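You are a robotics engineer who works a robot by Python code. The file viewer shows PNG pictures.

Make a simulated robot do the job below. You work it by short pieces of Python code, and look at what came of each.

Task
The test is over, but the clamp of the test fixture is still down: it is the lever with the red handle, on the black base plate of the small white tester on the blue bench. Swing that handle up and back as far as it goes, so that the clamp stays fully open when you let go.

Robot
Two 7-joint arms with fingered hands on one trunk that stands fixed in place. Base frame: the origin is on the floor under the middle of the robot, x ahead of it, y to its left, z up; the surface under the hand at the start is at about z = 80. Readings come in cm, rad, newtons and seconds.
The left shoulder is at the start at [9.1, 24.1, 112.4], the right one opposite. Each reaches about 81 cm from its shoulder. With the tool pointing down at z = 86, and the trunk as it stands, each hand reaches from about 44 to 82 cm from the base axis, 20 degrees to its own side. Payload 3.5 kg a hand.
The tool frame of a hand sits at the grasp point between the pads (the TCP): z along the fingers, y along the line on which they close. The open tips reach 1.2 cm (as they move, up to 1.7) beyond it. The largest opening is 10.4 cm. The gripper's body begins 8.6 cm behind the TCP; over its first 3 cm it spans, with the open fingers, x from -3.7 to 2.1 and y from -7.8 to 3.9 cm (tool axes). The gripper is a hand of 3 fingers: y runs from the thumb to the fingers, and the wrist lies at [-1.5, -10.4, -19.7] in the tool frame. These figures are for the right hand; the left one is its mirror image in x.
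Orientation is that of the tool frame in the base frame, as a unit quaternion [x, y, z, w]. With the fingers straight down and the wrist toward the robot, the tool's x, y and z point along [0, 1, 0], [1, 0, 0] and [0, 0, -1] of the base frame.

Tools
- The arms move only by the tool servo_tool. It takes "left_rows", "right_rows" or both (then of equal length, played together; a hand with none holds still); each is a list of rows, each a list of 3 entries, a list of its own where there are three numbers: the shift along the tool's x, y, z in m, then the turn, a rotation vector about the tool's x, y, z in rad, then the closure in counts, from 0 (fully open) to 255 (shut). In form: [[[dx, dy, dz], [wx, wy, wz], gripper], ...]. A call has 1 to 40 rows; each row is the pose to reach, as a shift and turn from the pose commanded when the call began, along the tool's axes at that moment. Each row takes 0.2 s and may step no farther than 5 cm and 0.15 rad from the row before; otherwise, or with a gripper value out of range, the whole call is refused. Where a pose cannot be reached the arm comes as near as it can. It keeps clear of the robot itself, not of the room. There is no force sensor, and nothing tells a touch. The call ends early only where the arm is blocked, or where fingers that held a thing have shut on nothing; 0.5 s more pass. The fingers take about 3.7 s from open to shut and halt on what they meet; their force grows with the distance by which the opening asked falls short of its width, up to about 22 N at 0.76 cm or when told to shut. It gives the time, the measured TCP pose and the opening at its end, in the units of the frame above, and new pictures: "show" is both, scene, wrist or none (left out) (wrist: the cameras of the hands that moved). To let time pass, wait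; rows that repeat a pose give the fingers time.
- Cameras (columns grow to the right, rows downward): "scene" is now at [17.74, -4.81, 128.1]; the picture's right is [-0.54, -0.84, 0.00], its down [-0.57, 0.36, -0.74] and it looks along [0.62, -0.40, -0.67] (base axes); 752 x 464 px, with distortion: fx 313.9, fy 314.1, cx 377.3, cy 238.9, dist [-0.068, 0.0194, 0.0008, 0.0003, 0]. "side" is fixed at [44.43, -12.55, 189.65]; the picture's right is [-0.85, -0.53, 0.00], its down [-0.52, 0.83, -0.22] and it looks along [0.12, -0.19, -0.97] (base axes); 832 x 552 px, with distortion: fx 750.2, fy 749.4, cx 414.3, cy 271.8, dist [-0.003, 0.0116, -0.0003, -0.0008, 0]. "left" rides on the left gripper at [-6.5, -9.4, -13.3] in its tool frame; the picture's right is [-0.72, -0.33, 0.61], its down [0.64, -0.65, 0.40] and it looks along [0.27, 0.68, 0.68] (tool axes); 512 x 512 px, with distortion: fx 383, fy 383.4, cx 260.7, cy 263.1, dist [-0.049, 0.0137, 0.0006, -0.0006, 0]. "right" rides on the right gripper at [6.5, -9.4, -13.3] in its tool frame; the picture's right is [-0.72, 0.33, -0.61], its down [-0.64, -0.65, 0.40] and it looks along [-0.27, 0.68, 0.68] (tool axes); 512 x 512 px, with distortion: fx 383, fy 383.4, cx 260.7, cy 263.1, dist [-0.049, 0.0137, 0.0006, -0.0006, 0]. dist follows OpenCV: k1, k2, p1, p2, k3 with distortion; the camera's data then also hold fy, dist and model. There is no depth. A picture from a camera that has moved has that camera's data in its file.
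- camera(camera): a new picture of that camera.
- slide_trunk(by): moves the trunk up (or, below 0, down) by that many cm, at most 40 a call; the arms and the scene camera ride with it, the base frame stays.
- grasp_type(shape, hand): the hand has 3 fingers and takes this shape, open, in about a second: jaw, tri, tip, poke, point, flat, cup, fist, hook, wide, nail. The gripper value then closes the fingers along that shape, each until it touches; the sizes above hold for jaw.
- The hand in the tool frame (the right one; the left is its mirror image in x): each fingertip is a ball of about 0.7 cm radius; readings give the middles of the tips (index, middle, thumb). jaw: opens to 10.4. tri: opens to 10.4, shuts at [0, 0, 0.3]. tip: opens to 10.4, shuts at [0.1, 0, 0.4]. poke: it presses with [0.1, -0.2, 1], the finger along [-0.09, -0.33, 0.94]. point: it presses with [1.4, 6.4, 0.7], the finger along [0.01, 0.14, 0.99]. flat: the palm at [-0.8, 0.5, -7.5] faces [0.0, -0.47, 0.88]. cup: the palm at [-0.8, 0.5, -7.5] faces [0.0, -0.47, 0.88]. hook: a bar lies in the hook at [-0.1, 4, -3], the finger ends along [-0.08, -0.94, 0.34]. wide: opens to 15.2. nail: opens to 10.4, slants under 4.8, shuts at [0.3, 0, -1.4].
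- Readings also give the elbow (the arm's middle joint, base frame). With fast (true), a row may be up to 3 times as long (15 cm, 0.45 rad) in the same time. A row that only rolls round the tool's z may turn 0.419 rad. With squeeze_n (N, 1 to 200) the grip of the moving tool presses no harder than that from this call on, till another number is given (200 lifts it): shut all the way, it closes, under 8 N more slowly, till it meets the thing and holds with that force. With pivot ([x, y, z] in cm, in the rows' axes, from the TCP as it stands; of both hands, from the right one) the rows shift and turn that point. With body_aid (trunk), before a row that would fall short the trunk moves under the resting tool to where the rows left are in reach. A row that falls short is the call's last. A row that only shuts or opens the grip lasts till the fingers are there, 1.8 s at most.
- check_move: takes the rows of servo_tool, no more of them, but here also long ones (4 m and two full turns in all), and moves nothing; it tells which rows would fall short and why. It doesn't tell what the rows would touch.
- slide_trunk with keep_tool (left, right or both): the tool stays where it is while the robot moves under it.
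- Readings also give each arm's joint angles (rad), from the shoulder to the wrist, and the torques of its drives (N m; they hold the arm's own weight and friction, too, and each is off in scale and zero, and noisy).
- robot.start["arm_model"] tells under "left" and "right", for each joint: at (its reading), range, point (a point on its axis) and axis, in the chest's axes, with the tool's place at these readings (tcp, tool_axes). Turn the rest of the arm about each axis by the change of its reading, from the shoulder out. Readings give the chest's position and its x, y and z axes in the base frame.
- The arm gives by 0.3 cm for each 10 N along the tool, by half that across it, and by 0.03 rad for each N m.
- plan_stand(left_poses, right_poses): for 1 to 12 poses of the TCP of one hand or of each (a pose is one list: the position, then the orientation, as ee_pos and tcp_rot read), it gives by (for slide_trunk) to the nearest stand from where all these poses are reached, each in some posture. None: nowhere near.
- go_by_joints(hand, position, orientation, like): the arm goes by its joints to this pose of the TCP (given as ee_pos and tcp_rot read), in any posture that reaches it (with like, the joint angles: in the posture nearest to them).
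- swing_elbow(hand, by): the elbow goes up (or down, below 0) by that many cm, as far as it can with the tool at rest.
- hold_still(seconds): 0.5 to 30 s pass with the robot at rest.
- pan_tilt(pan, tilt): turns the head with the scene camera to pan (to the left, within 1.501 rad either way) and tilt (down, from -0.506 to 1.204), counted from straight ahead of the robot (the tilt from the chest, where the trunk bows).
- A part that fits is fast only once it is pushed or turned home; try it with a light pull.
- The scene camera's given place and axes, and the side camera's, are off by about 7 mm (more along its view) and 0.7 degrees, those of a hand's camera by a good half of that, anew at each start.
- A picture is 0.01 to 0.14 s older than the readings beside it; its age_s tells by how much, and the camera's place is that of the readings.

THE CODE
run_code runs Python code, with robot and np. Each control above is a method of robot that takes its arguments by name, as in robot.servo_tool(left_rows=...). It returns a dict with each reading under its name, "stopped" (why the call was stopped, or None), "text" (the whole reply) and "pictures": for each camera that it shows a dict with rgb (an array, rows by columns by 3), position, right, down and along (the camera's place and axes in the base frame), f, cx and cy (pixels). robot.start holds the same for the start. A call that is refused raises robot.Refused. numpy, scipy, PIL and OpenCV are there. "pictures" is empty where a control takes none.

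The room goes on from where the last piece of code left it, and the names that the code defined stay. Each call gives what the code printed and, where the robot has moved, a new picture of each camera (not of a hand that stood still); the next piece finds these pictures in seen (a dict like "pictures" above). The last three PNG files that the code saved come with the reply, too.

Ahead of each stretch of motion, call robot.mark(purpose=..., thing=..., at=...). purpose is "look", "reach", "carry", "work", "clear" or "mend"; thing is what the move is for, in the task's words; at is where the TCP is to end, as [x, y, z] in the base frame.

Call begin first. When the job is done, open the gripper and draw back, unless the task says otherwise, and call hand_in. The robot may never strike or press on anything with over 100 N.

Request:
begin()

```text
The code runs in /workdir/runs/start0.
time: 0.0
left_ee_pos: [40.99, -2.02, 133.29]
left_tcp_rot: [0.707, 0.707, 0.0, 0.0]
left_width: 10.35
left_shape: jaw
left_fingertips: [[-0.62, 5.79, 0.25], [1.13, 5.94, 0.37], [-0.04, -5.85, 0.15]]
left_joint angles: [2.641, 0.009, -1.192, 1.131, -1.52, 2.007, -1.967]
left_joint torques: [6.96, 2.01, 2.26, -2.54, -0.45, -0.43, 0.03]
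left_elbow: [27.67, 21.67, 135.99]
right_ee_pos: [39.98, -33.75, 128.44]
right_tcp_rot: [0.707, 0.708, 0.0, 0.0]
right_width: 10.36
right_shape: jaw
right_fingertips: [[0.62, 5.72, 0.35], [-1.14, 5.91, 0.37], [-0.06, -5.96, 0.22]]
right_joint angles: [2.604, 1.059, -1.276, 1.698, 1.735, -2.011, 0.689]
right_joint torques: [6.36, -5.46, 3.53, -1.67, -0.32, 0.55, 0.02]
right_elbow: [19.94, -48.91, 125.52]
trunk travel left (down, up): [-22.2, 53.2]
chest position: [7.13, -0.05, 112.88]
chest axes: [[0.9801, 0.0, -0.1986], [0.0, 1.0, 0.0], [0.1986, 0.0, 0.9801]]
head pan, tilt: [-0.569, 0.74]
at 0 s; pictures: scene, right, left, side
```

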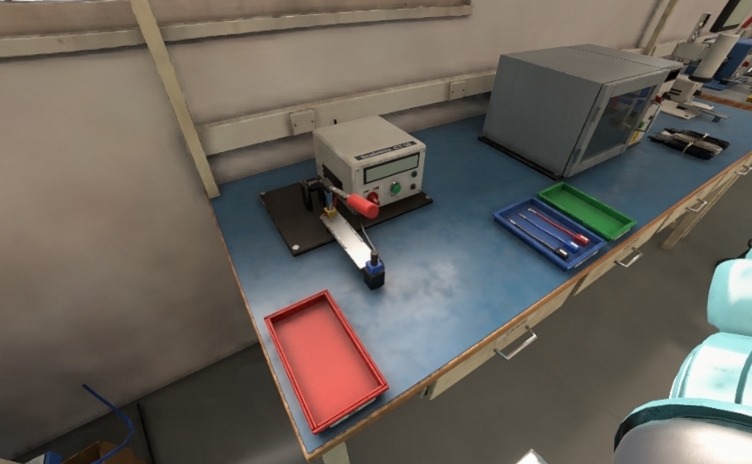

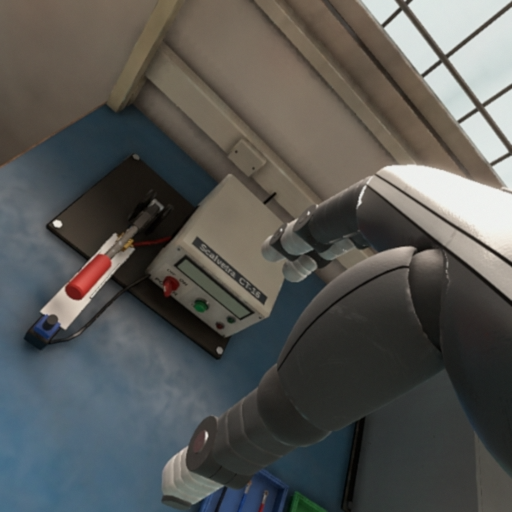

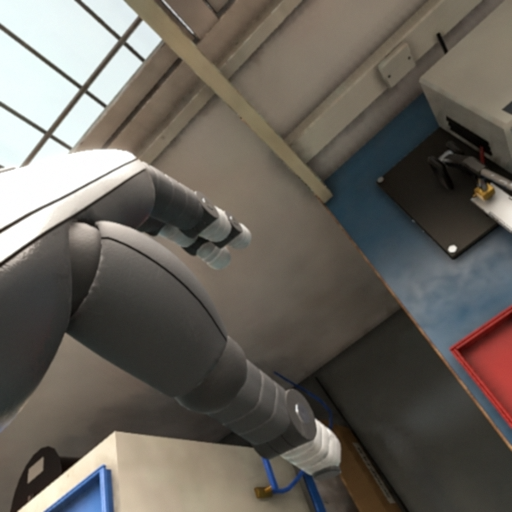

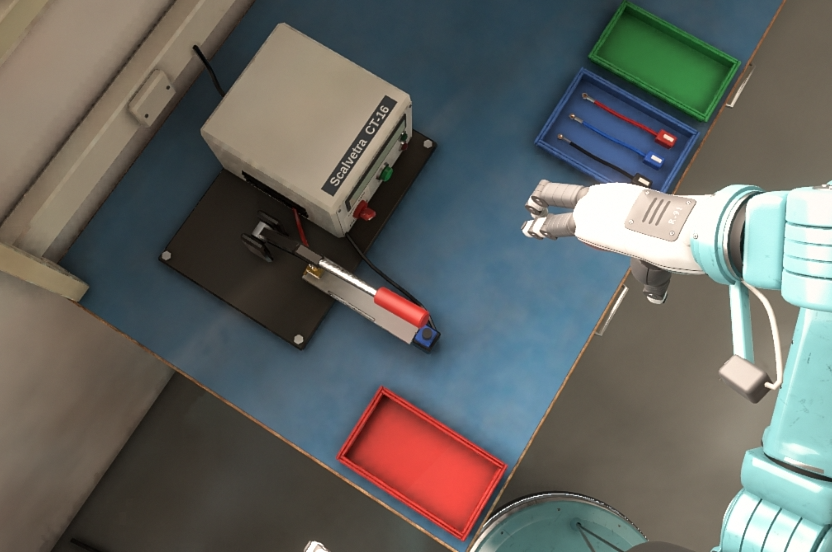

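```python
from PIL import Image
import cv2
S=robot.start
print(S.keys())
P=S['pictures']
for k,v in P.items():
    print(k,{a:(b if a!='rgb' else b.shape) for a,b in v.items()})
def crop(p,box,sc,name):
    im=Image.fromarray(p['rgb']).crop(box)
    im=im.resize((im.width*sc,im.height*sc),Image.BICUBIC)
    im.save(name)
crop(P['side'],(220,180,460,370),5,'a.png')
crop(P['scene'],(280,155,410,300),7,'b.png')
crop(P['right'],(10,170,210,360),5,'c.png')
print(S['arm_model'])
```

```text
dict_keys(['stopped', 'text', 'time', 'left_ee_pos', 'left_tcp_rot', 'left_width', 'left_shape', 'left_fingertips', 'left_joint angles', 'left_joint torques', 'left_elbow', 'right_ee_pos', 'right_tcp_rot', 'right_width', 'right_shape', 'right_fingertips', 'right_joint angles', 'right_joint torques', 'right_elbow', 'trunk travel left (down, up)', 'chest position', 'chest axes', 'head pan, tilt', 'pictures', 'arm_model'])
scene {'position': array([ 17.74,  -4.81, 128.1 ]), 'right': array([-0.5389, -0.8424,  0.    ]), 'down': array([-0.5679,  0.3633, -0.7386]), 'along': array([ 0.6222, -0.398 , -0.6741]), 'f': 313.9, 'cx': 377.3, 'cy': 238.9, 'fy': 314.1, 'dist': array([-0.068 ,  0.0194,  0.0008,  0.0003,  0.    ]), 'model': 'radial', 'age_s': 0.109, 'rgb': (464, 752, 3)}
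right {'position': array([ 30.54, -27.27, 141.8 ]), 'right': array([ 0.3271, -0.7185,  0.6137]), 'down': array([-0.6514, -0.6419, -0.4045]), 'along': array([ 0.6847, -0.2675, -0.678 ]), 'f': 383.0, 'cx': 260.7, 'cy': 263.1, 'fy': 383.4, 'dist': array([-0.049 ,  0.0137,  0.0006, -0.0006,  0.    ]), 'model': 'radial', 'age_s': 0.125, 'rgb': (512, 512, 3)}
left {'position': array([ 31.42,  -8.44, 146.6 ]), 'right': array([-0.3271, -0.7189, -0.6133]), 'down': array([-0.6525,  0.6413, -0.4037]), 'along': array([ 0.6836,  0.2682, -0.6789]), 'f': 383.0, 'cx': 260.7, 'cy': 263.1, 'fy': 383.4, 'dist': array([-0.049 ,  0.0137,  0.0006, -0.0006,  0.    ]), 'model': 'radial', 'age_s': 0.134, 'rgb': (512, 512, 3)}
side {'position': array([ 44.43, -12.55, 189.65]), 'right': array([-0.8479, -0.5301,  0.    ]), 'down': array([-0.5168,  0.8268, -0.2221]), 'along': array([ 0.1177, -0.1884, -0.975 ]), 'f': 750.2, 'cx': 414.3, 'cy': 271.8, 'fy': 749.4, 'dist': array([-0.003 ,  0.0116, -0.0003, -0.0008,  0.    ]), 'model': 'radial', 'age_s': 0.118, 'rgb': (552, 832, 3)}
{'left': {'at': [2.63999, 0.0096, -1.19171, 1.13045, -1.52018, 2.00713, -1.96629], 'range': [[-1.15192, 2.96706], [-0.40143, 2.56563], [-2.56563, 2.56563], [0.03491, 2.51327], [-2.86234, 2.86234], [-2.00713, 2.00713], [-3.00197, 3.00197]], 'point': [[2.0, 17.35, 0.0], [2.0, 24.05, 0.0], [6.35, 24.14, 7.93], [15.58, 21.67, 26.98], [16.47, 15.38, 33.85], [14.87, -0.45, 44.11], [18.99, -0.45, 40.46]], 'axis': [[0.0, -1.0, 0.0], [-0.8768, 0.0, 0.4809], [-0.4809, -0.0096, -0.8767], [0.8162, -0.37, -0.4437], [0.0846, 0.8363, -0.5418], [0.6121, 0.3854, 0.6905], [-0.7484, 0.0, 0.6633]], 'slides': [False, False, False, False, False, False, False], 'tcp': [29.02, -1.96, 26.85], 'tool_axes': [[-0.0001, 1.0, -0.0001], [0.9801, 0.0001, 0.1985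], [0.1985, -0.0001, -0.9801]]}, 'right': {'at': [2.60386, 1.05872, -1.27618, 1.6989, 1.73416, -2.0101, 0.68975], 'range': [[-1.15192, 2.96706], [-0.40143, 2.56563], [-2.56563, 2.56563], [0.03491, 2.51327], [-2.86234, 2.86234], [-2.00713, 2.00713], [-3.00197, 3.00197]], 'point': [[2.0, -17.35, 0.0], [2.0, -24.05, 0.0], [4.27, -31.94, 3.81], [10.08, -49.0, 15.18], [12.15, -46.17, 23.86], [14.88, -35.26, 39.09], [18.99, -35.26, 35.44]], 'axis': [[0.0, -1.0, 0.0], [0.8589, 0.0, -0.5121], [0.2509, -0.8717, 0.4208], [-0.9515, -0.1423, 0.2727], [0.1443, 0.5764, 0.8043], [0.4227, -0.7708, 0.4765], [0.7484, 0.0004, -0.6632]], 'slides': [False, False, False, False, False, False, False], 'tcp': [29.03, -33.75, 21.83], 'tool_axes': [[-0.0009, 1.0, -0.0003], [0.9801, 0.0009, 0.1985], [0.1985, -0.0002, -0.9801]]}}
at 0 s; pictures: a.png, b.png, c.png
```

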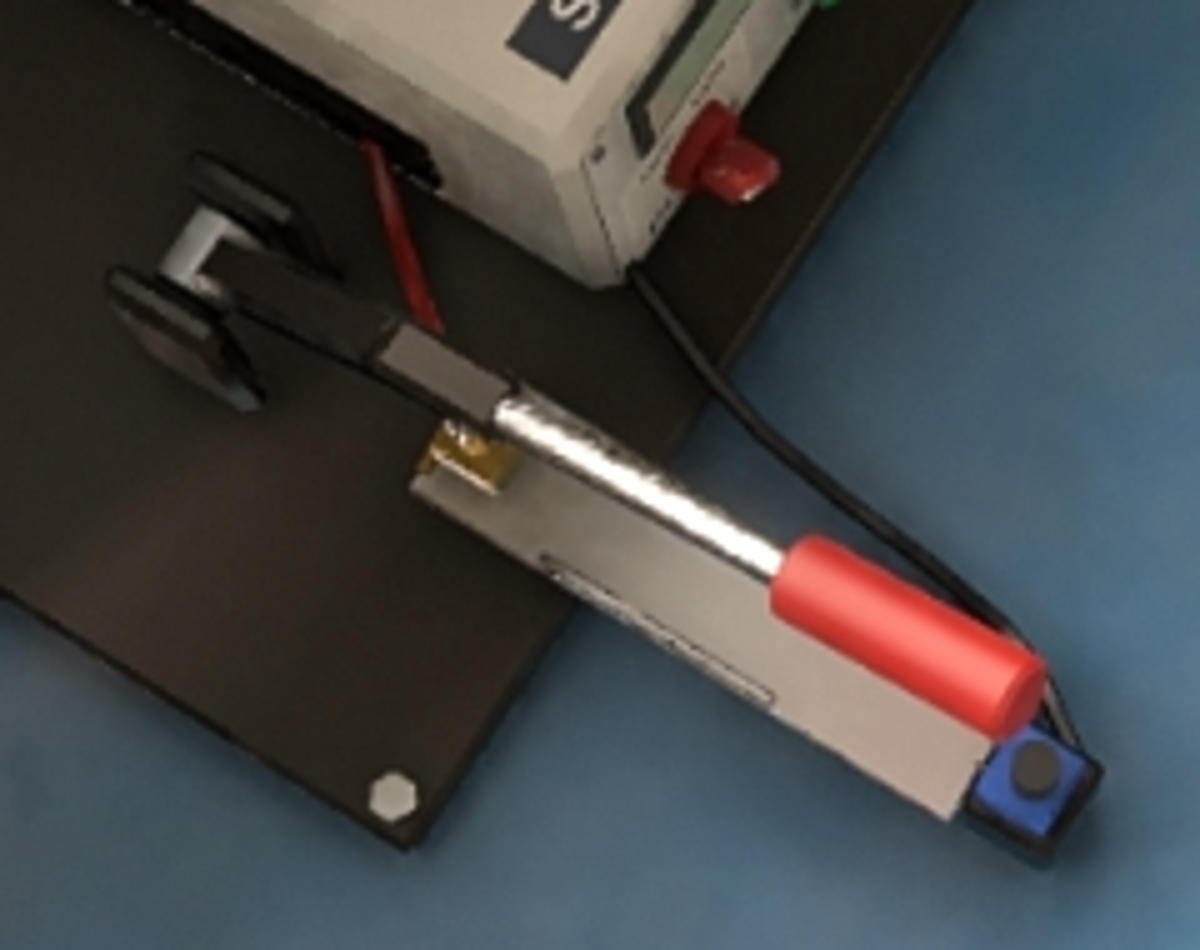

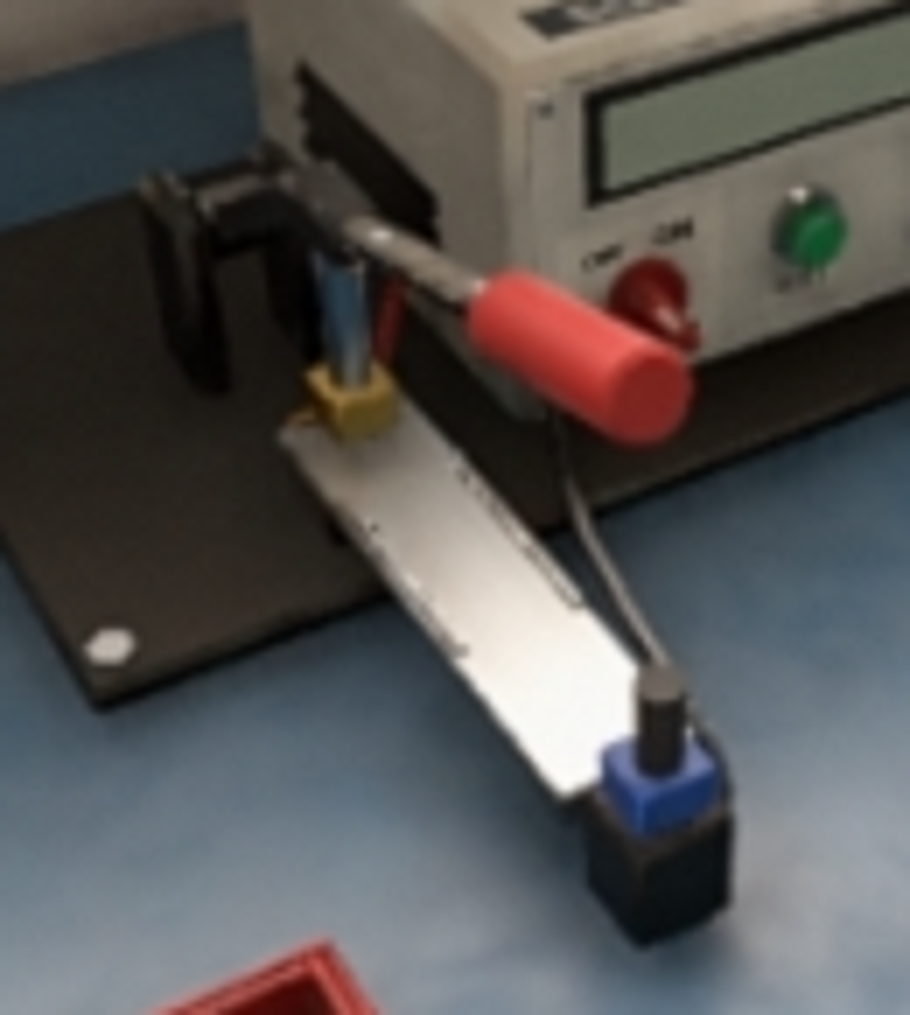

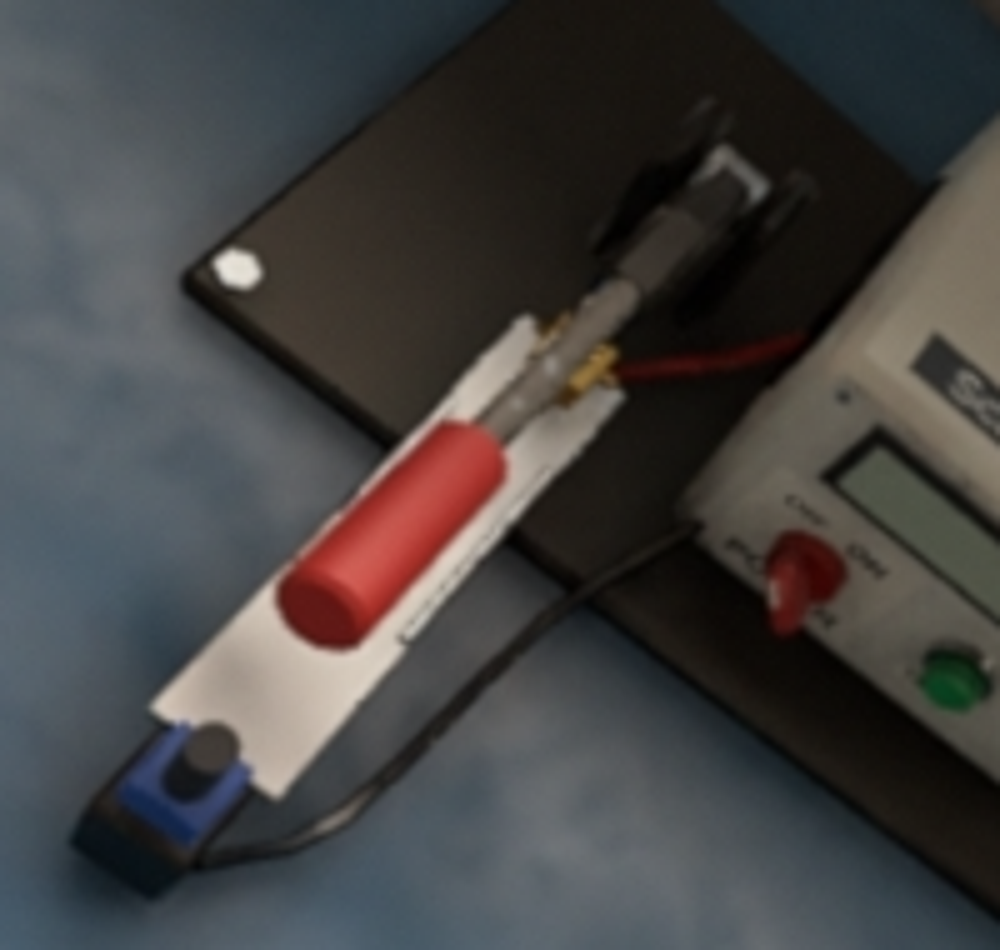

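```python
def ray(p,uv):
    K=np.array([[p['f'],0,p['cx']],[0,p.get('fy',p['f']),p['cy']],[0,0,1.]])
    xy=cv2.undistortPoints(np.array([[uv]],float),K,np.array(p['dist'],float))[0,0]
    d=xy[0]*p['right']+xy[1]*p['down']+p['along']
    return np.array(p['position'],float),d/np.linalg.norm(d)
def proj(p,X):
    X=np.atleast_2d(X)-p['position']
    c=np.stack([X@p['right'],X@p['down'],X@p['along']],1)
    K=np.array([[p['f'],0,p['cx']],[0,p.get('fy',p['f']),p['cy']],[0,0,1.]])
    return cv2.projectPoints(c,np.zeros(3),np.zeros(3),K,np.array(p['dist'],float))[0][:,0]
def tri(obs):
    A=np.zeros((3,3));b=np.zeros(3)
    for p,uv in obs:
        o,d=ray(p,uv);M=np.eye(3)-np.outer(d,d);A+=M;b+=M@o
    X=np.linalg.solve(A,b)
    return X,[np.round(proj(p,X)[0]-uv,1) for p,uv in obs]
def onz(p,uv,z):
    o,d=ray(p,uv);return o+d*(z-o[2])/d[2]
def cs(x,y): return (P['side'],(220+(x+.5)/5-.5,180+(y+.5)/5-.5))
def cc(x,y): return (P['scene'],(280+(x+.5)/7-.5,155+(y+.5)/7-.5))
def cr(x,y): return (P['right'],(10+(x+.5)/5-.5,170+(y+.5)/5-.5))
pts={'hend':[cs(1022,697),cc(650,402),cr(320,612)],
'bolt':[cs(393,797),cc(110,647),cr(238,268)],
'pin':[cs(1035,767),cc(660,682),cr(213,745)],
'hbase':[cs(790,568),cc(492,305),cr(475,445)],
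'green':[cc(818,232),cr(955,685)],
'corner':[cs(948,820),cc(560,798),cr(150,710)],
'corner2':[cs(412,487),cc(280,435),cr(525,315)],
'piv':[cs(195,250),cc(235,195),cr(738,172)],
'rodstart':[cs(505,410),cc(352,232),cr(620,290)],
}
for k,v in pts.items():
    X,e=tri(v);print(k,X.round(2),e)
def cropg(p,box,sc,name,g=0.55):
    a=(255*(p['rgb']/255.)**g).astype(np.uint8)
    im=Image.fromarray(a).crop(box)
    im=im.resize((im.width*sc,im.height*sc),Image.BICUBIC)
    im.save(name)
cropg(P['left'],(400,110,512,270),7,'a.png')
cropg(P['scene'],(290,165,350,230),14,'b.png')
cropg(P['side'],(230,200,330,290),10,'c.png')
```

```text
hend [ 51.32 -25.64  97.75] [array([-0.9,  1.4]), array([1.4, 0.2]), array([ 1.2, -0.8])]
bolt [ 66.02 -15.84  83.11] [array([-0. ,  1.3]), array([1.3, 0.6]), array([ 1.3, -1.6])]
pin [ 50.65 -25.49  89.42] [array([-0.5,  0.8]), array([1.6, 0.4]), array([ 0.6, -1.6])]
hbase [ 58.2  -25.48  96.37] [array([-1.4,  1.6]), array([2.3, 0.4]), array([ 0.8, -1.6])]
green [ 67.77 -42.29  87.38] [array([0.5, 0.2]), array([ 0. , -0.8])]
corner [ 52.22 -23.45  84.88] [array([-0.8,  1.2]), array([2.1, 0.5]), array([ 0.8, -2. ])]
corner2 [ 70.15 -23.44  85.13] [array([-0.1,  1.2]), array([0.8, 0.4]), array([ 1.2, -0.9])]
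piv [ 77.96 -25.6   89.01] [array([1.2, 0.8]), array([-0.5,  0.7]), array([ 1.8, -0.6])]
rodstart [ 67.16 -25.5   93.58] [array([-0.6,  1.8]), array([1.2, 0.5]), array([ 1.5, -1. ])]
at 0 s; pictures: a.png, b.png, c.png
```

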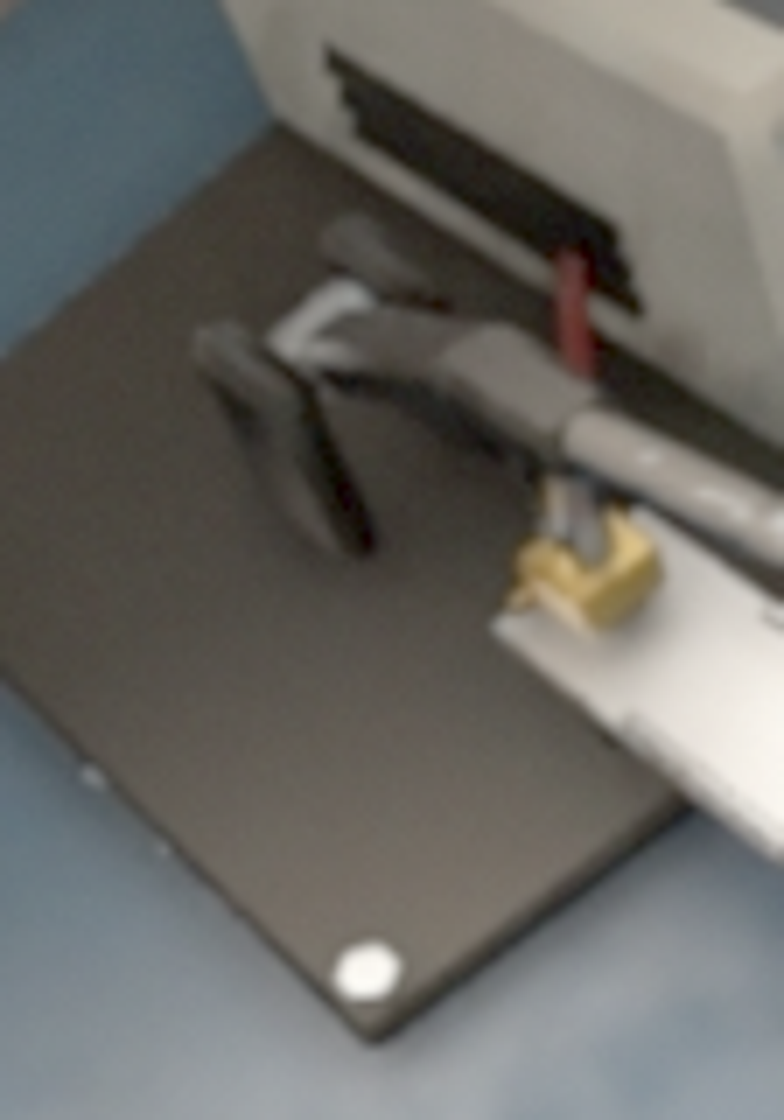

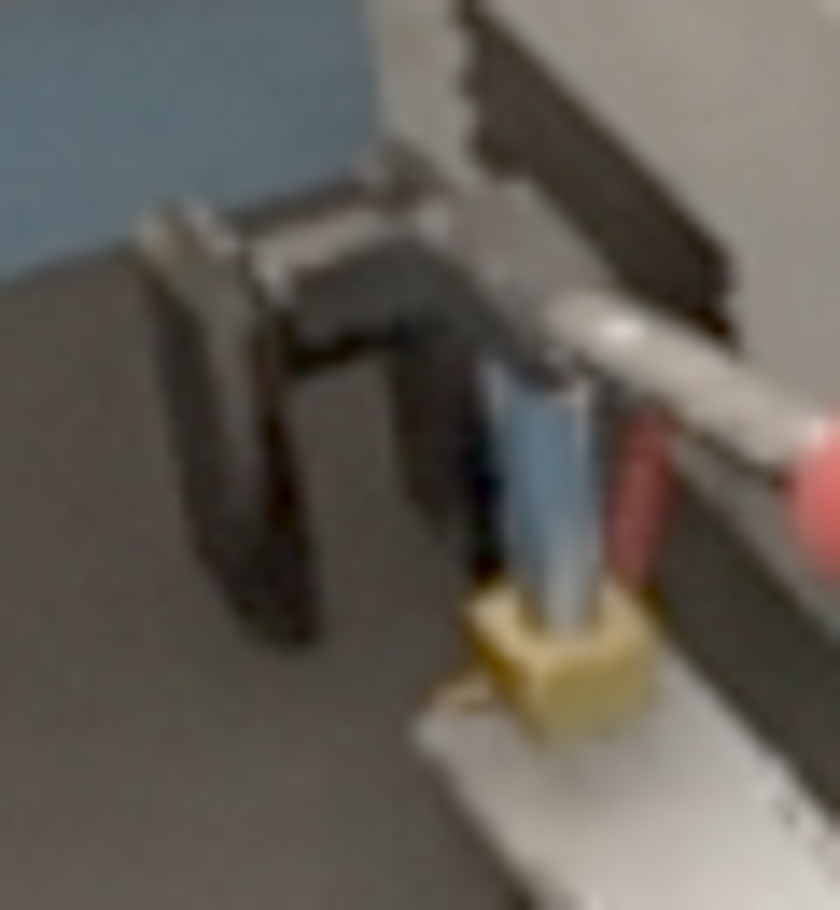

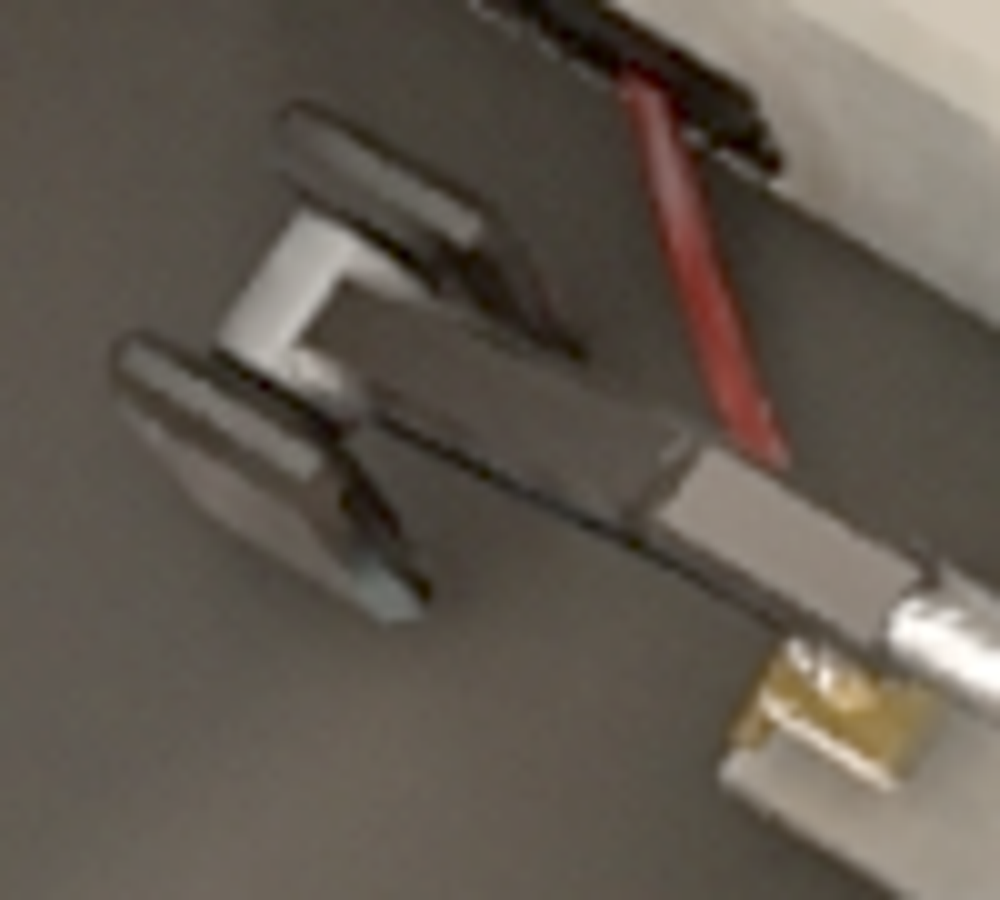

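```python
from scipy.spatial.transform import Rotation as Rot
from scipy.optimize import least_squares
def pc(p,o,sc): return lambda x,y:(p,(o[0]+(x+.5)/sc-.5,o[1]+(y+.5)/sc-.5))
l2=pc(P['left'],(400,110),7); c2=pc(P['scene'],(290,165),14); s2=pc(P['side'],(230,200),10)
for k,v in {'hub':[l2(328,335),s2(325,315),c2(325,262),cr(725,190)],
 'cheekL':[l2(248,367),s2(222,410),c2(195,245),cr(700,125)],
 'cheekR':[l2(382,260),s2(382,175),cr(787,200)],
 'bolt':[l2(367,971)]+pts['bolt'],'corner2':[l2(493,627)]+pts['corner2']}.items():
    X,e=tri(v);print(k,X.round(2),e)
# surroundings
for k,v in {'boxFL':[(P['side'],(333,212)),(P['scene'],(353,165)),(P['right'],(180,240))],
 'boxBL':[(P['side'],(202,131)),(P['scene'],(313,130)),(P['right'],(229,174))],
 'trunkplate':[(P['side'],(150,97)),(P['scene'],(303,121)),(P['right'],(246,156))],
 'tray':[(P['side'],(384,387)),(P['scene'],(327,290))]}.items():
    X,e=tri(v);print(k,X.round(2),e)
print('bench edge',onz(P['side'],(600,320),82),onz(P['side'],(200,385),82))
def overlay(p,box,sc,piv,hb,he,rh=1.4,rhub=1.15,g=0.6):
    a=(255*(p['rgb']/255.)**g).astype(np.uint8)
    im=np.array(Image.fromarray(a).crop(box).resize(((box[2]-box[0])*sc,(box[3]-box[1])*sc),Image.BICUBIC))
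    def pl(X,col):
        uv=(proj(p,X)-box[:2]+.5)*sc-.5
        cv2.polylines(im,[uv.round().astype(np.int32)],False,col,1)
    th=np.linspace(0,2*np.pi,40)
    for dy in(-1.1,1.1): pl(piv+np.stack([rhub*np.cos(th),0*th+dy,rhub*np.sin(th)],1),(0,255,0))
    h=(he-hb)/np.linalg.norm(he-hb);u=np.array([0,1.,0]);w=np.cross(h,u)
    for c in(hb,he): pl(c+rh*(np.outer(np.cos(th),u)+np.outer(np.sin(th),w)),(0,255,255))
    return im
piv=np.array([77.3,-25.55,88.3]);hb=np.array([58.2,-25.55,96.3]);he=np.array([51.32,-25.55,97.75])
ims=[overlay(P['side'],(230,190,450,350),5,piv,hb,he),overlay(P['scene'],(285,160,395,240),10,piv,hb,he),overlay(P['right'],(50,185,190,315),8,piv,hb,he)]
for i,n in zip(ims,'abc'): Image.fromarray(i).save(n+'.png')
```

```text
hub [ 77.49 -25.66  89.1 ] [array([0.6, 3.2]), array([0.7, 0.6]), array([0.9, 0.4]), array([ 3.5, -2.8])]
cheekL [ 77.64 -23.62  90.19] [array([0. , 2.8]), array([0. , 0.5]), array([ 0.9, -0.2]), array([ 2.5, -1.4])]
cheekR [ 77.62 -27.59  90.15] [array([-0. ,  2.2]), array([0.7, 0.6]), array([ 2.6, -0.8])]
bolt [ 66.14 -15.94  83.3 ] [array([0.8, 3.7]), array([-0.5,  0.1]), array([ 1.4, -0.6]), array([ 2.7, -2.2])]
corner2 [ 70.24 -23.53  85.34] [array([0.8, 3.5]), array([-0.6,  0.1]), array([ 0.9, -0.7]), array([ 2.4, -1.5])]
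boxFL [ 68.97 -31.76  95.97] [array([-0.2,  0.3]), array([0.5, 0.2]), array([ 0.3, -0.5])]
boxBL [ 89.87 -31.82  95.8 ] [array([0.8, 2.2]), array([-0.3,  0.9]), array([ 2.7, -0.5])]
trunkplate [ 99.13 -32.47  94.98] [array([1.9, 1.3]), array([-1.5,  0.6]), array([2.5, 0.3])]
tray [ 52.13 -16.46  83.65] [array([-1.5,  1.3]), array([ 1.6, -0.4])]
bench edge [ 30.76073386 -41.5487012   82.        ] [74.50085913 -3.17306635 82.        ]
at 0 s; pictures: a.png, b.png, c.png
```

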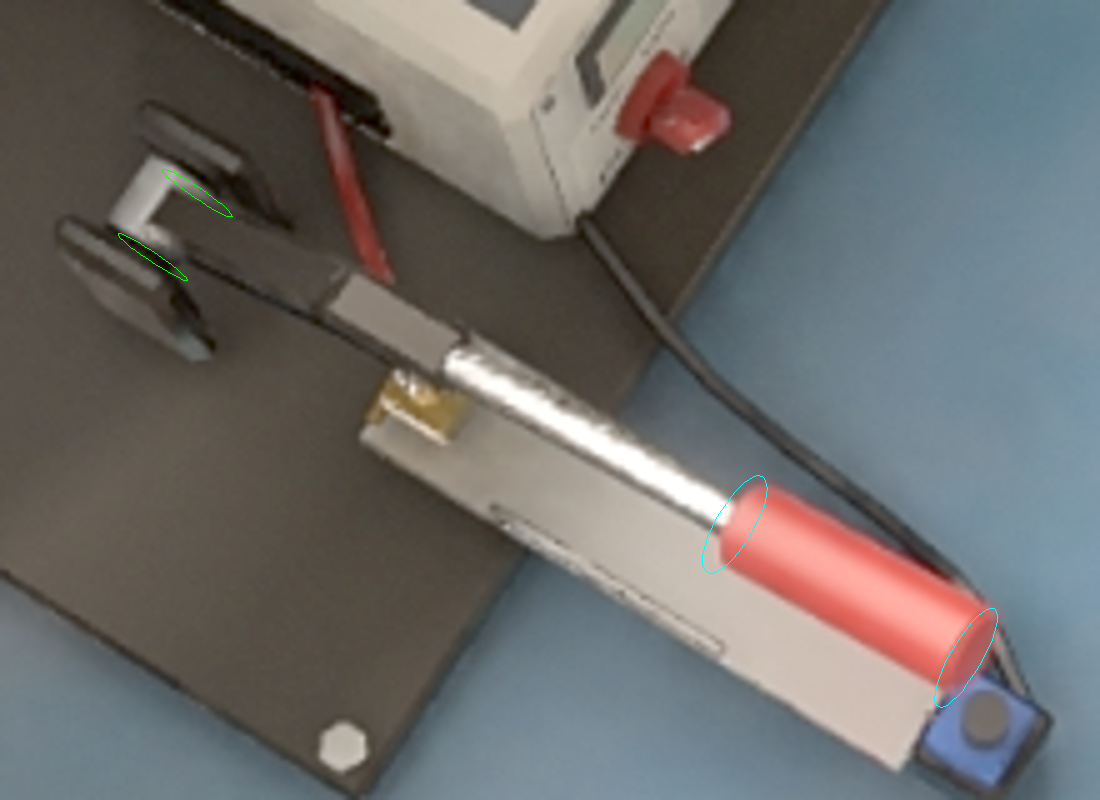

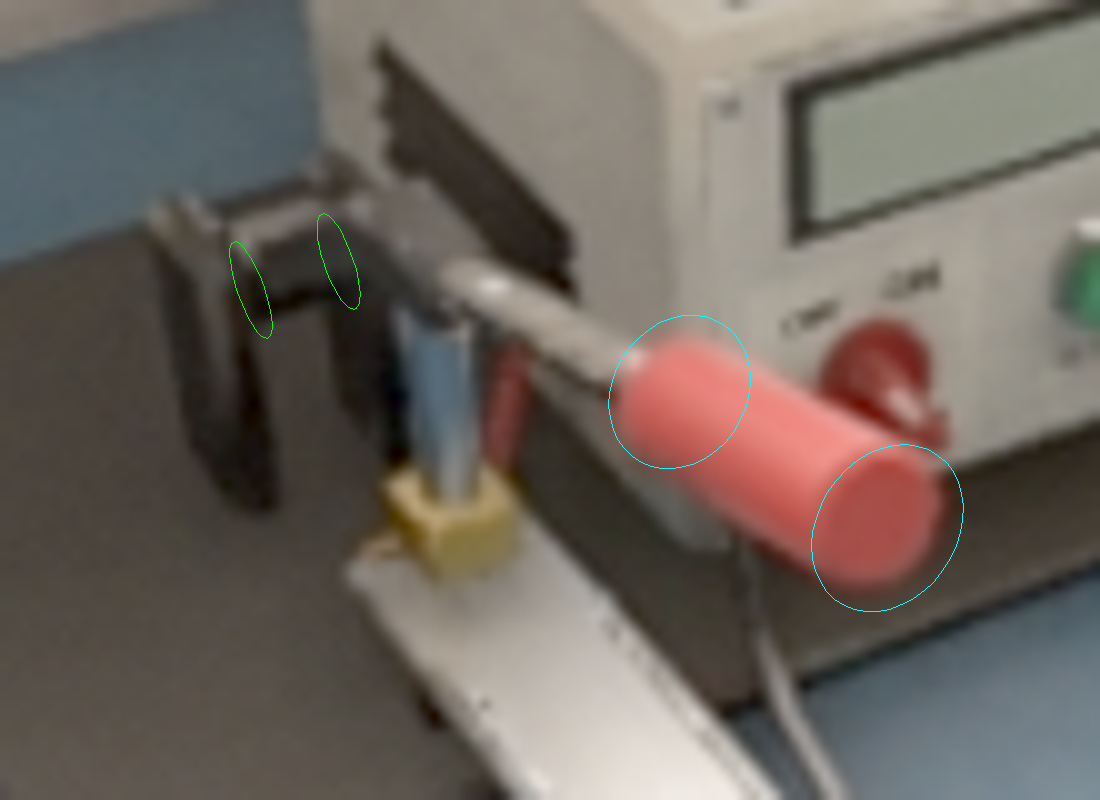

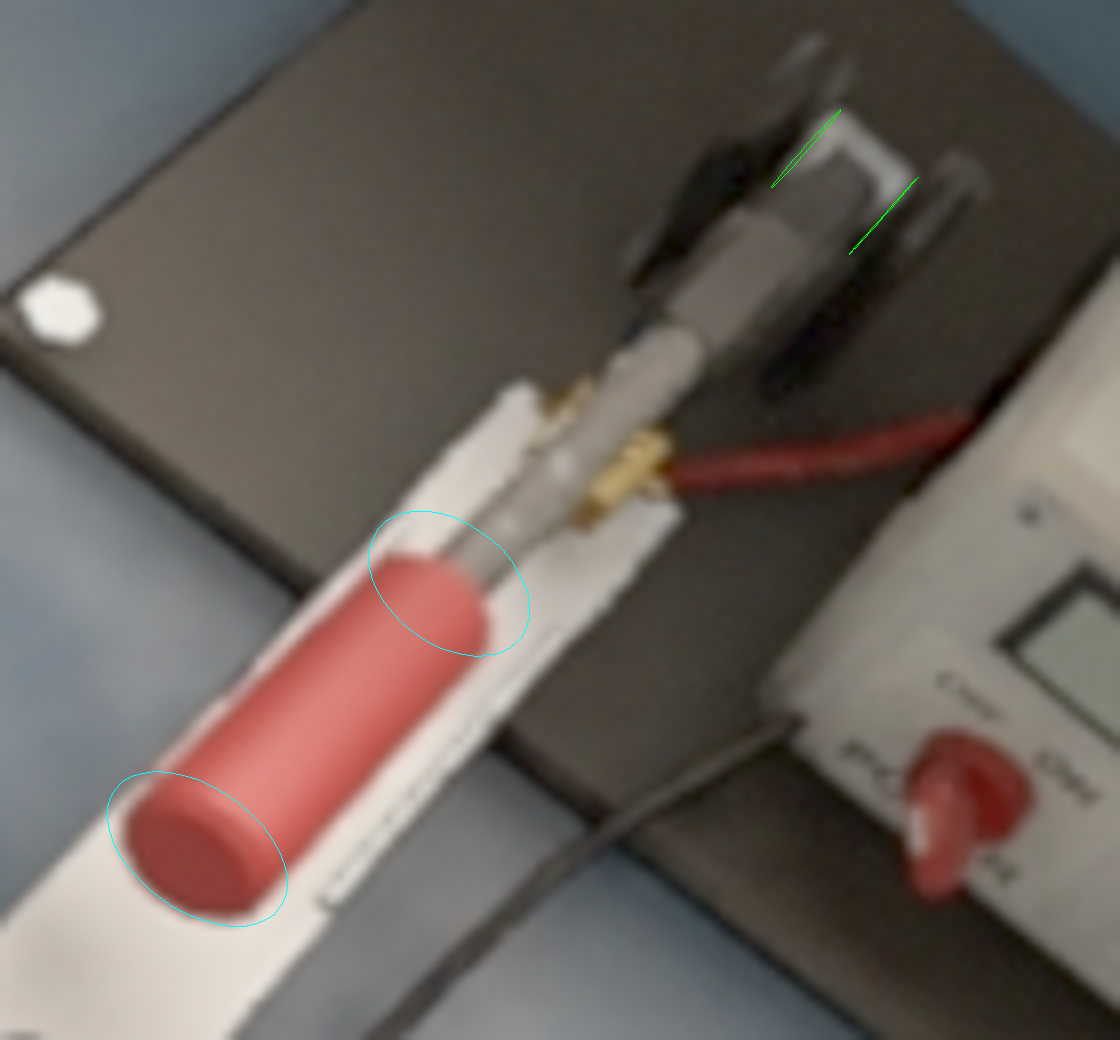

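```python
piv=np.array([77.55,-25.6,88.7]);he=np.array([51.32,-25.6,97.75]);hb=np.array([58.0,-25.6,96.1])
def Rtool(pitch,s):  # s=+1: thumb on the left
    p=np.radians(pitch);z=np.array([np.cos(p),0,-np.sin(p)]);y=np.array([0,-s,0.]);return np.stack([np.cross(y,z),y,z],1)
def arc(X,a,pv=None):
    pv=piv if pv is None else pv
    return pv+Rot.from_rotvec([0,np.radians(a),0]).apply(X-pv)
def rows_from(p0,R0,poses):
    return [[(R0.T@(p-p0)/100).tolist(),Rot.from_matrix(R0.T@R).as_rotvec().tolist(),int(g)] for p,R,g in poses]
p0=np.array(S['right_ee_pos']);R0=Rot.from_quat(S['right_tcp_rot']).as_matrix()
G=he+(hb-he)*0.5
print(G,np.linalg.norm(G-piv))
for s in(1,-1):
  for pa,pb in((15,15),(15,35),(30,30)):
    poses=[(G-8*Rtool(pa,s)[:,2]+[0,0,3],Rtool(pa,s),0),(G,Rtool(pa,s),0)]+[(arc(G,a),Rtool(pa+(pb-pa)*min(a/70,1),s),0) for a in range(10,111,10)]
    r=robot.check_move(right_rows=rows_from(p0,R0,poses))
    print(s,pa,pb,r['text'])
    for n in (9,11,13):
        r=robot.plan_stand(right_poses=[list(p)+list(Rot.from_matrix(R).as_quat()) for p,R,g in poses[1:n]])
        print('   ',n,r['text'])
```

```text
[ 54.66  -25.6    96.925] 24.322884800121876
1 15 15 right hand would fall short: row 1, 2, 3, 4, 5, 12, 13 (row 1: joint 4 at its end (1 is at the shoulder); short by 16.0 cm and 1.1 rad; no clear posture reaches the last pose from here; with body_aid the robot looks for a place from which the rows are in reach)
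right fingertips at the last pose, as now bent (base frame): [[93.5, -31.4, 107.9], [93.2, -31.5, 106.2], [93.3, -19.7, 107.3]]
    9 by: -10.0
    11 by: None
    13 by: None
1 15 35 right hand would fall short: row 1, 2, 3, 4, 5, 11, 12, 13 (row 1: joint 4 at its end (1 is at the shoulder); short by 16.0 cm and 1.1 rad; no clear posture reaches the last pose from here; with body_aid the robot looks for a place from which the rows are in reach)
right fingertips at the last pose, as now bent (base frame): [[93.7, -31.4, 107.7], [92.8, -31.5, 106.2], [93.2, -19.7, 107.2]]
    9 by: 0.0
    11 by: None
    13 by: None
1 30 30 right hand would fall short: row 1, 2, 3, 4, 11, 12, 13 (row 1: joint 4 at its end (1 is at the shoulder); short by 12.4 cm and 0.838 rad; no clear posture reaches the last pose from here; with body_aid the robot looks for a place from which the rows are in reach)
right fingertips at the last pose, as now bent (base frame): [[93.6, -31.4, 107.7], [92.9, -31.5, 106.2], [93.2, -19.7, 107.3]]
    9 by: -10.0
    11 by: None
    13 by: None
-1 15 15 right hand would fall short: row 1, 2, 11, 12, 13 (row 1: joint 4 at its end (1 is at the shoulder); short by 13.6 cm and 0.925 rad; no clear posture reaches the last pose from here; with body_aid the robot looks for a place from which the rows are in reach)
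right fingertips at the last pose, as now bent (base frame): [[93.2, -19.8, 106.7], [93.7, -19.7, 108.3], [93.3, -31.5, 107.3]]
    9 by: -10.0
    11 by: None
    13 by: None
-1 15 35 right hand would fall short: row 1, 2, 10, 11, 12, 13 (row 1: joint 4 at its end (1 is at the shoulder); short by 13.6 cm and 0.925 rad; no clear posture reaches the last pose from here; with body_aid the robot looks for a place from which the rows are in reach)
right fingertips at the last pose, as now bent (base frame): [[93.0, -19.8, 106.7], [94.0, -19.7, 108.0], [93.2, -31.5, 107.2]]
    9 by: None
    11 by: None
    13 by: None
-1 30 30 right hand would fall short: row 10, 11, 12, 13 (row 10: the arm is stretched; short by 0.4 cm and 0.0 rad; no clear posture reaches the last pose from here; with body_aid the robot looks for a place from which the rows are in reach)
right fingertips at the last pose, as now bent (base frame): [[93.0, -19.8, 106.7], [94.0, -19.7, 108.1], [93.2, -31.5, 107.3]]
    9 by: 0.0
    11 by: None
    13 by: None
at 0 s; pictures: scene, side
```

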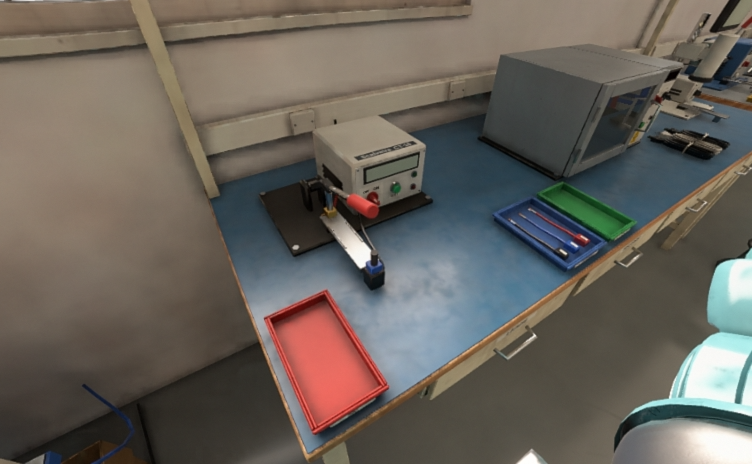

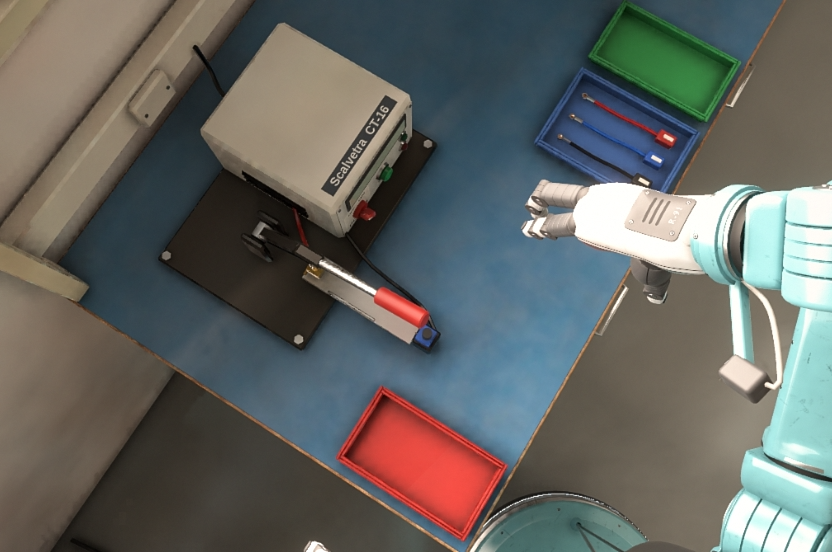

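```python
AM=S['arm_model']
def chest_of(r): return np.array(r['chest position']),np.array(r['chest axes']).T
def chest_bow(th):
    R=Rot.from_rotvec([0,th,0]).as_matrix();L=7.13/0.1986
    return np.array([0,-0.05,112.88-L*0.9801])+R@[0,0,L],R
def fk(q,ch,hand='right'):
    m=AM[hand];R=np.eye(3);t=np.zeros(3);pts_=[]
    for i in range(7):
        p=np.array(m['point'][i]);pts_.append(R@p+t)
        Ri=Rot.from_rotvec(np.array(m['axis'][i])*(q[i]-m['at'][i])).as_matrix()
        t=R@(p-Ri@p)+t;R=R@Ri
    c,Rc=ch
    return c+Rc@(R@m['tcp']+t),Rc@R@np.array(m['tool_axes']).T,np.array([c+Rc@p for p in pts_])
def ik(p,R,q0,ch,hand='right',wm=0.03):
    rg=np.array(AM[hand]['range']);mid=rg.mean(1);hw=(rg[:,1]-rg[:,0])/2
    def f(q):
        a,b,_=fk(q,ch,hand)
        return np.r_[a-p,30*Rot.from_matrix(R.T@b).as_rotvec(),0.1*(q-q0),wm*((q-mid)/hw)**3]
    s=least_squares(f,np.clip(q0,rg[:,0]+1e-3,rg[:,1]-1e-3),bounds=(rg[:,0],rg[:,1]),max_nfev=40)
    return s.x,np.linalg.norm(s.fun[:3]),np.linalg.norm(s.fun[3:6])/30
ch0=chest_of(S);q0=np.array(S['right_joint angles'])
print(fk(q0,ch0)[0],fk(q0,ch0)[2].round(1))
for q4 in (0.035,0.2,0.4,0.6,1,1.5,2,2.3,2.51):
    q=q0.copy();q[3]=q4;pp=fk(q,ch0)[2];print(q4,np.linalg.norm(pp[5]-pp[1]).round(1))
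for q7 in(-2,-1,0,1,2):
    q=q0.copy();q[6]=q7;a,b,pp=fk(q,ch0);print(b.T@(pp[5]-a))
np.set_printoptions(suppress=True,precision=2,linewidth=160)
for a in (60,70,80,90,100,110):
  for s in (1,-1):
    print(a,s,[robot.plan_stand(right_poses=[list(arc(G,a))+list(Rot.from_matrix(Rtool(pt,s)).as_quat())])['text'] for pt in (0,15,30,45)])
```

```text
[ 39.89381644 -33.82203038 128.51301607] [[  9.1 -17.4 112.5]
 [  9.1 -24.1 112.5]
 [ 12.1 -32.  115.8]
 [ 20.  -49.1 125.8]
 [ 23.8 -46.2 133.9]
 [ 29.5 -35.3 148.2]
 [ 32.8 -35.3 143.9]]
0.035 58.1
0.2 58.3
0.4 58.0
0.6 57.1
1 53.7
1.5 46.4
2 36.2
2.3 29.0
2.51 23.6
[ -1.50915055 -10.45229935 -19.71953848]
[ -1.5108063  -10.44771084 -19.72299677]
[ -1.50679355 -10.44404506 -19.72575958]
[ -1.50070903 -10.44484411 -19.72515733]
[ -1.49838077 -10.44936889 -19.72174707]
60 1 ['by: 0.0', 'by: 0.0', 'by: -10.0', 'by: 0.0']
60 -1 ['by: 0.0', 'by: -10.0', 'by: 0.0', 'by: 0.0']
70 1 ['by: -10.0', 'by: -10.0', 'by: -10.0', 'by: None']
70 -1 ['by: -10.0', 'by: -10.0', 'by: -10.0', 'by: None']
80 1 ['by: -20.0', 'by: -10.0', 'by: -10.0', 'by: None']
80 -1 ['by: -20.0', 'by: -10.0', 'by: None', 'by: None']
90 1 ['by: -20.0', 'by: -20.0', 'by: None', 'by: None']
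90 -1 ['by: -20.0', 'by: None', 'by: None', 'by: None']
100 1 ['by: None', 'by: None', 'by: None', 'by: None']
100 -1 ['by: None', 'by: None', 'by: None', 'by: None']
110 1 ['by: None', 'by: None', 'by: None', 'by: None']
110 -1 ['by: None', 'by: None', 'by: None', 'by: None']
at 0 s; pictures: scene, side
```

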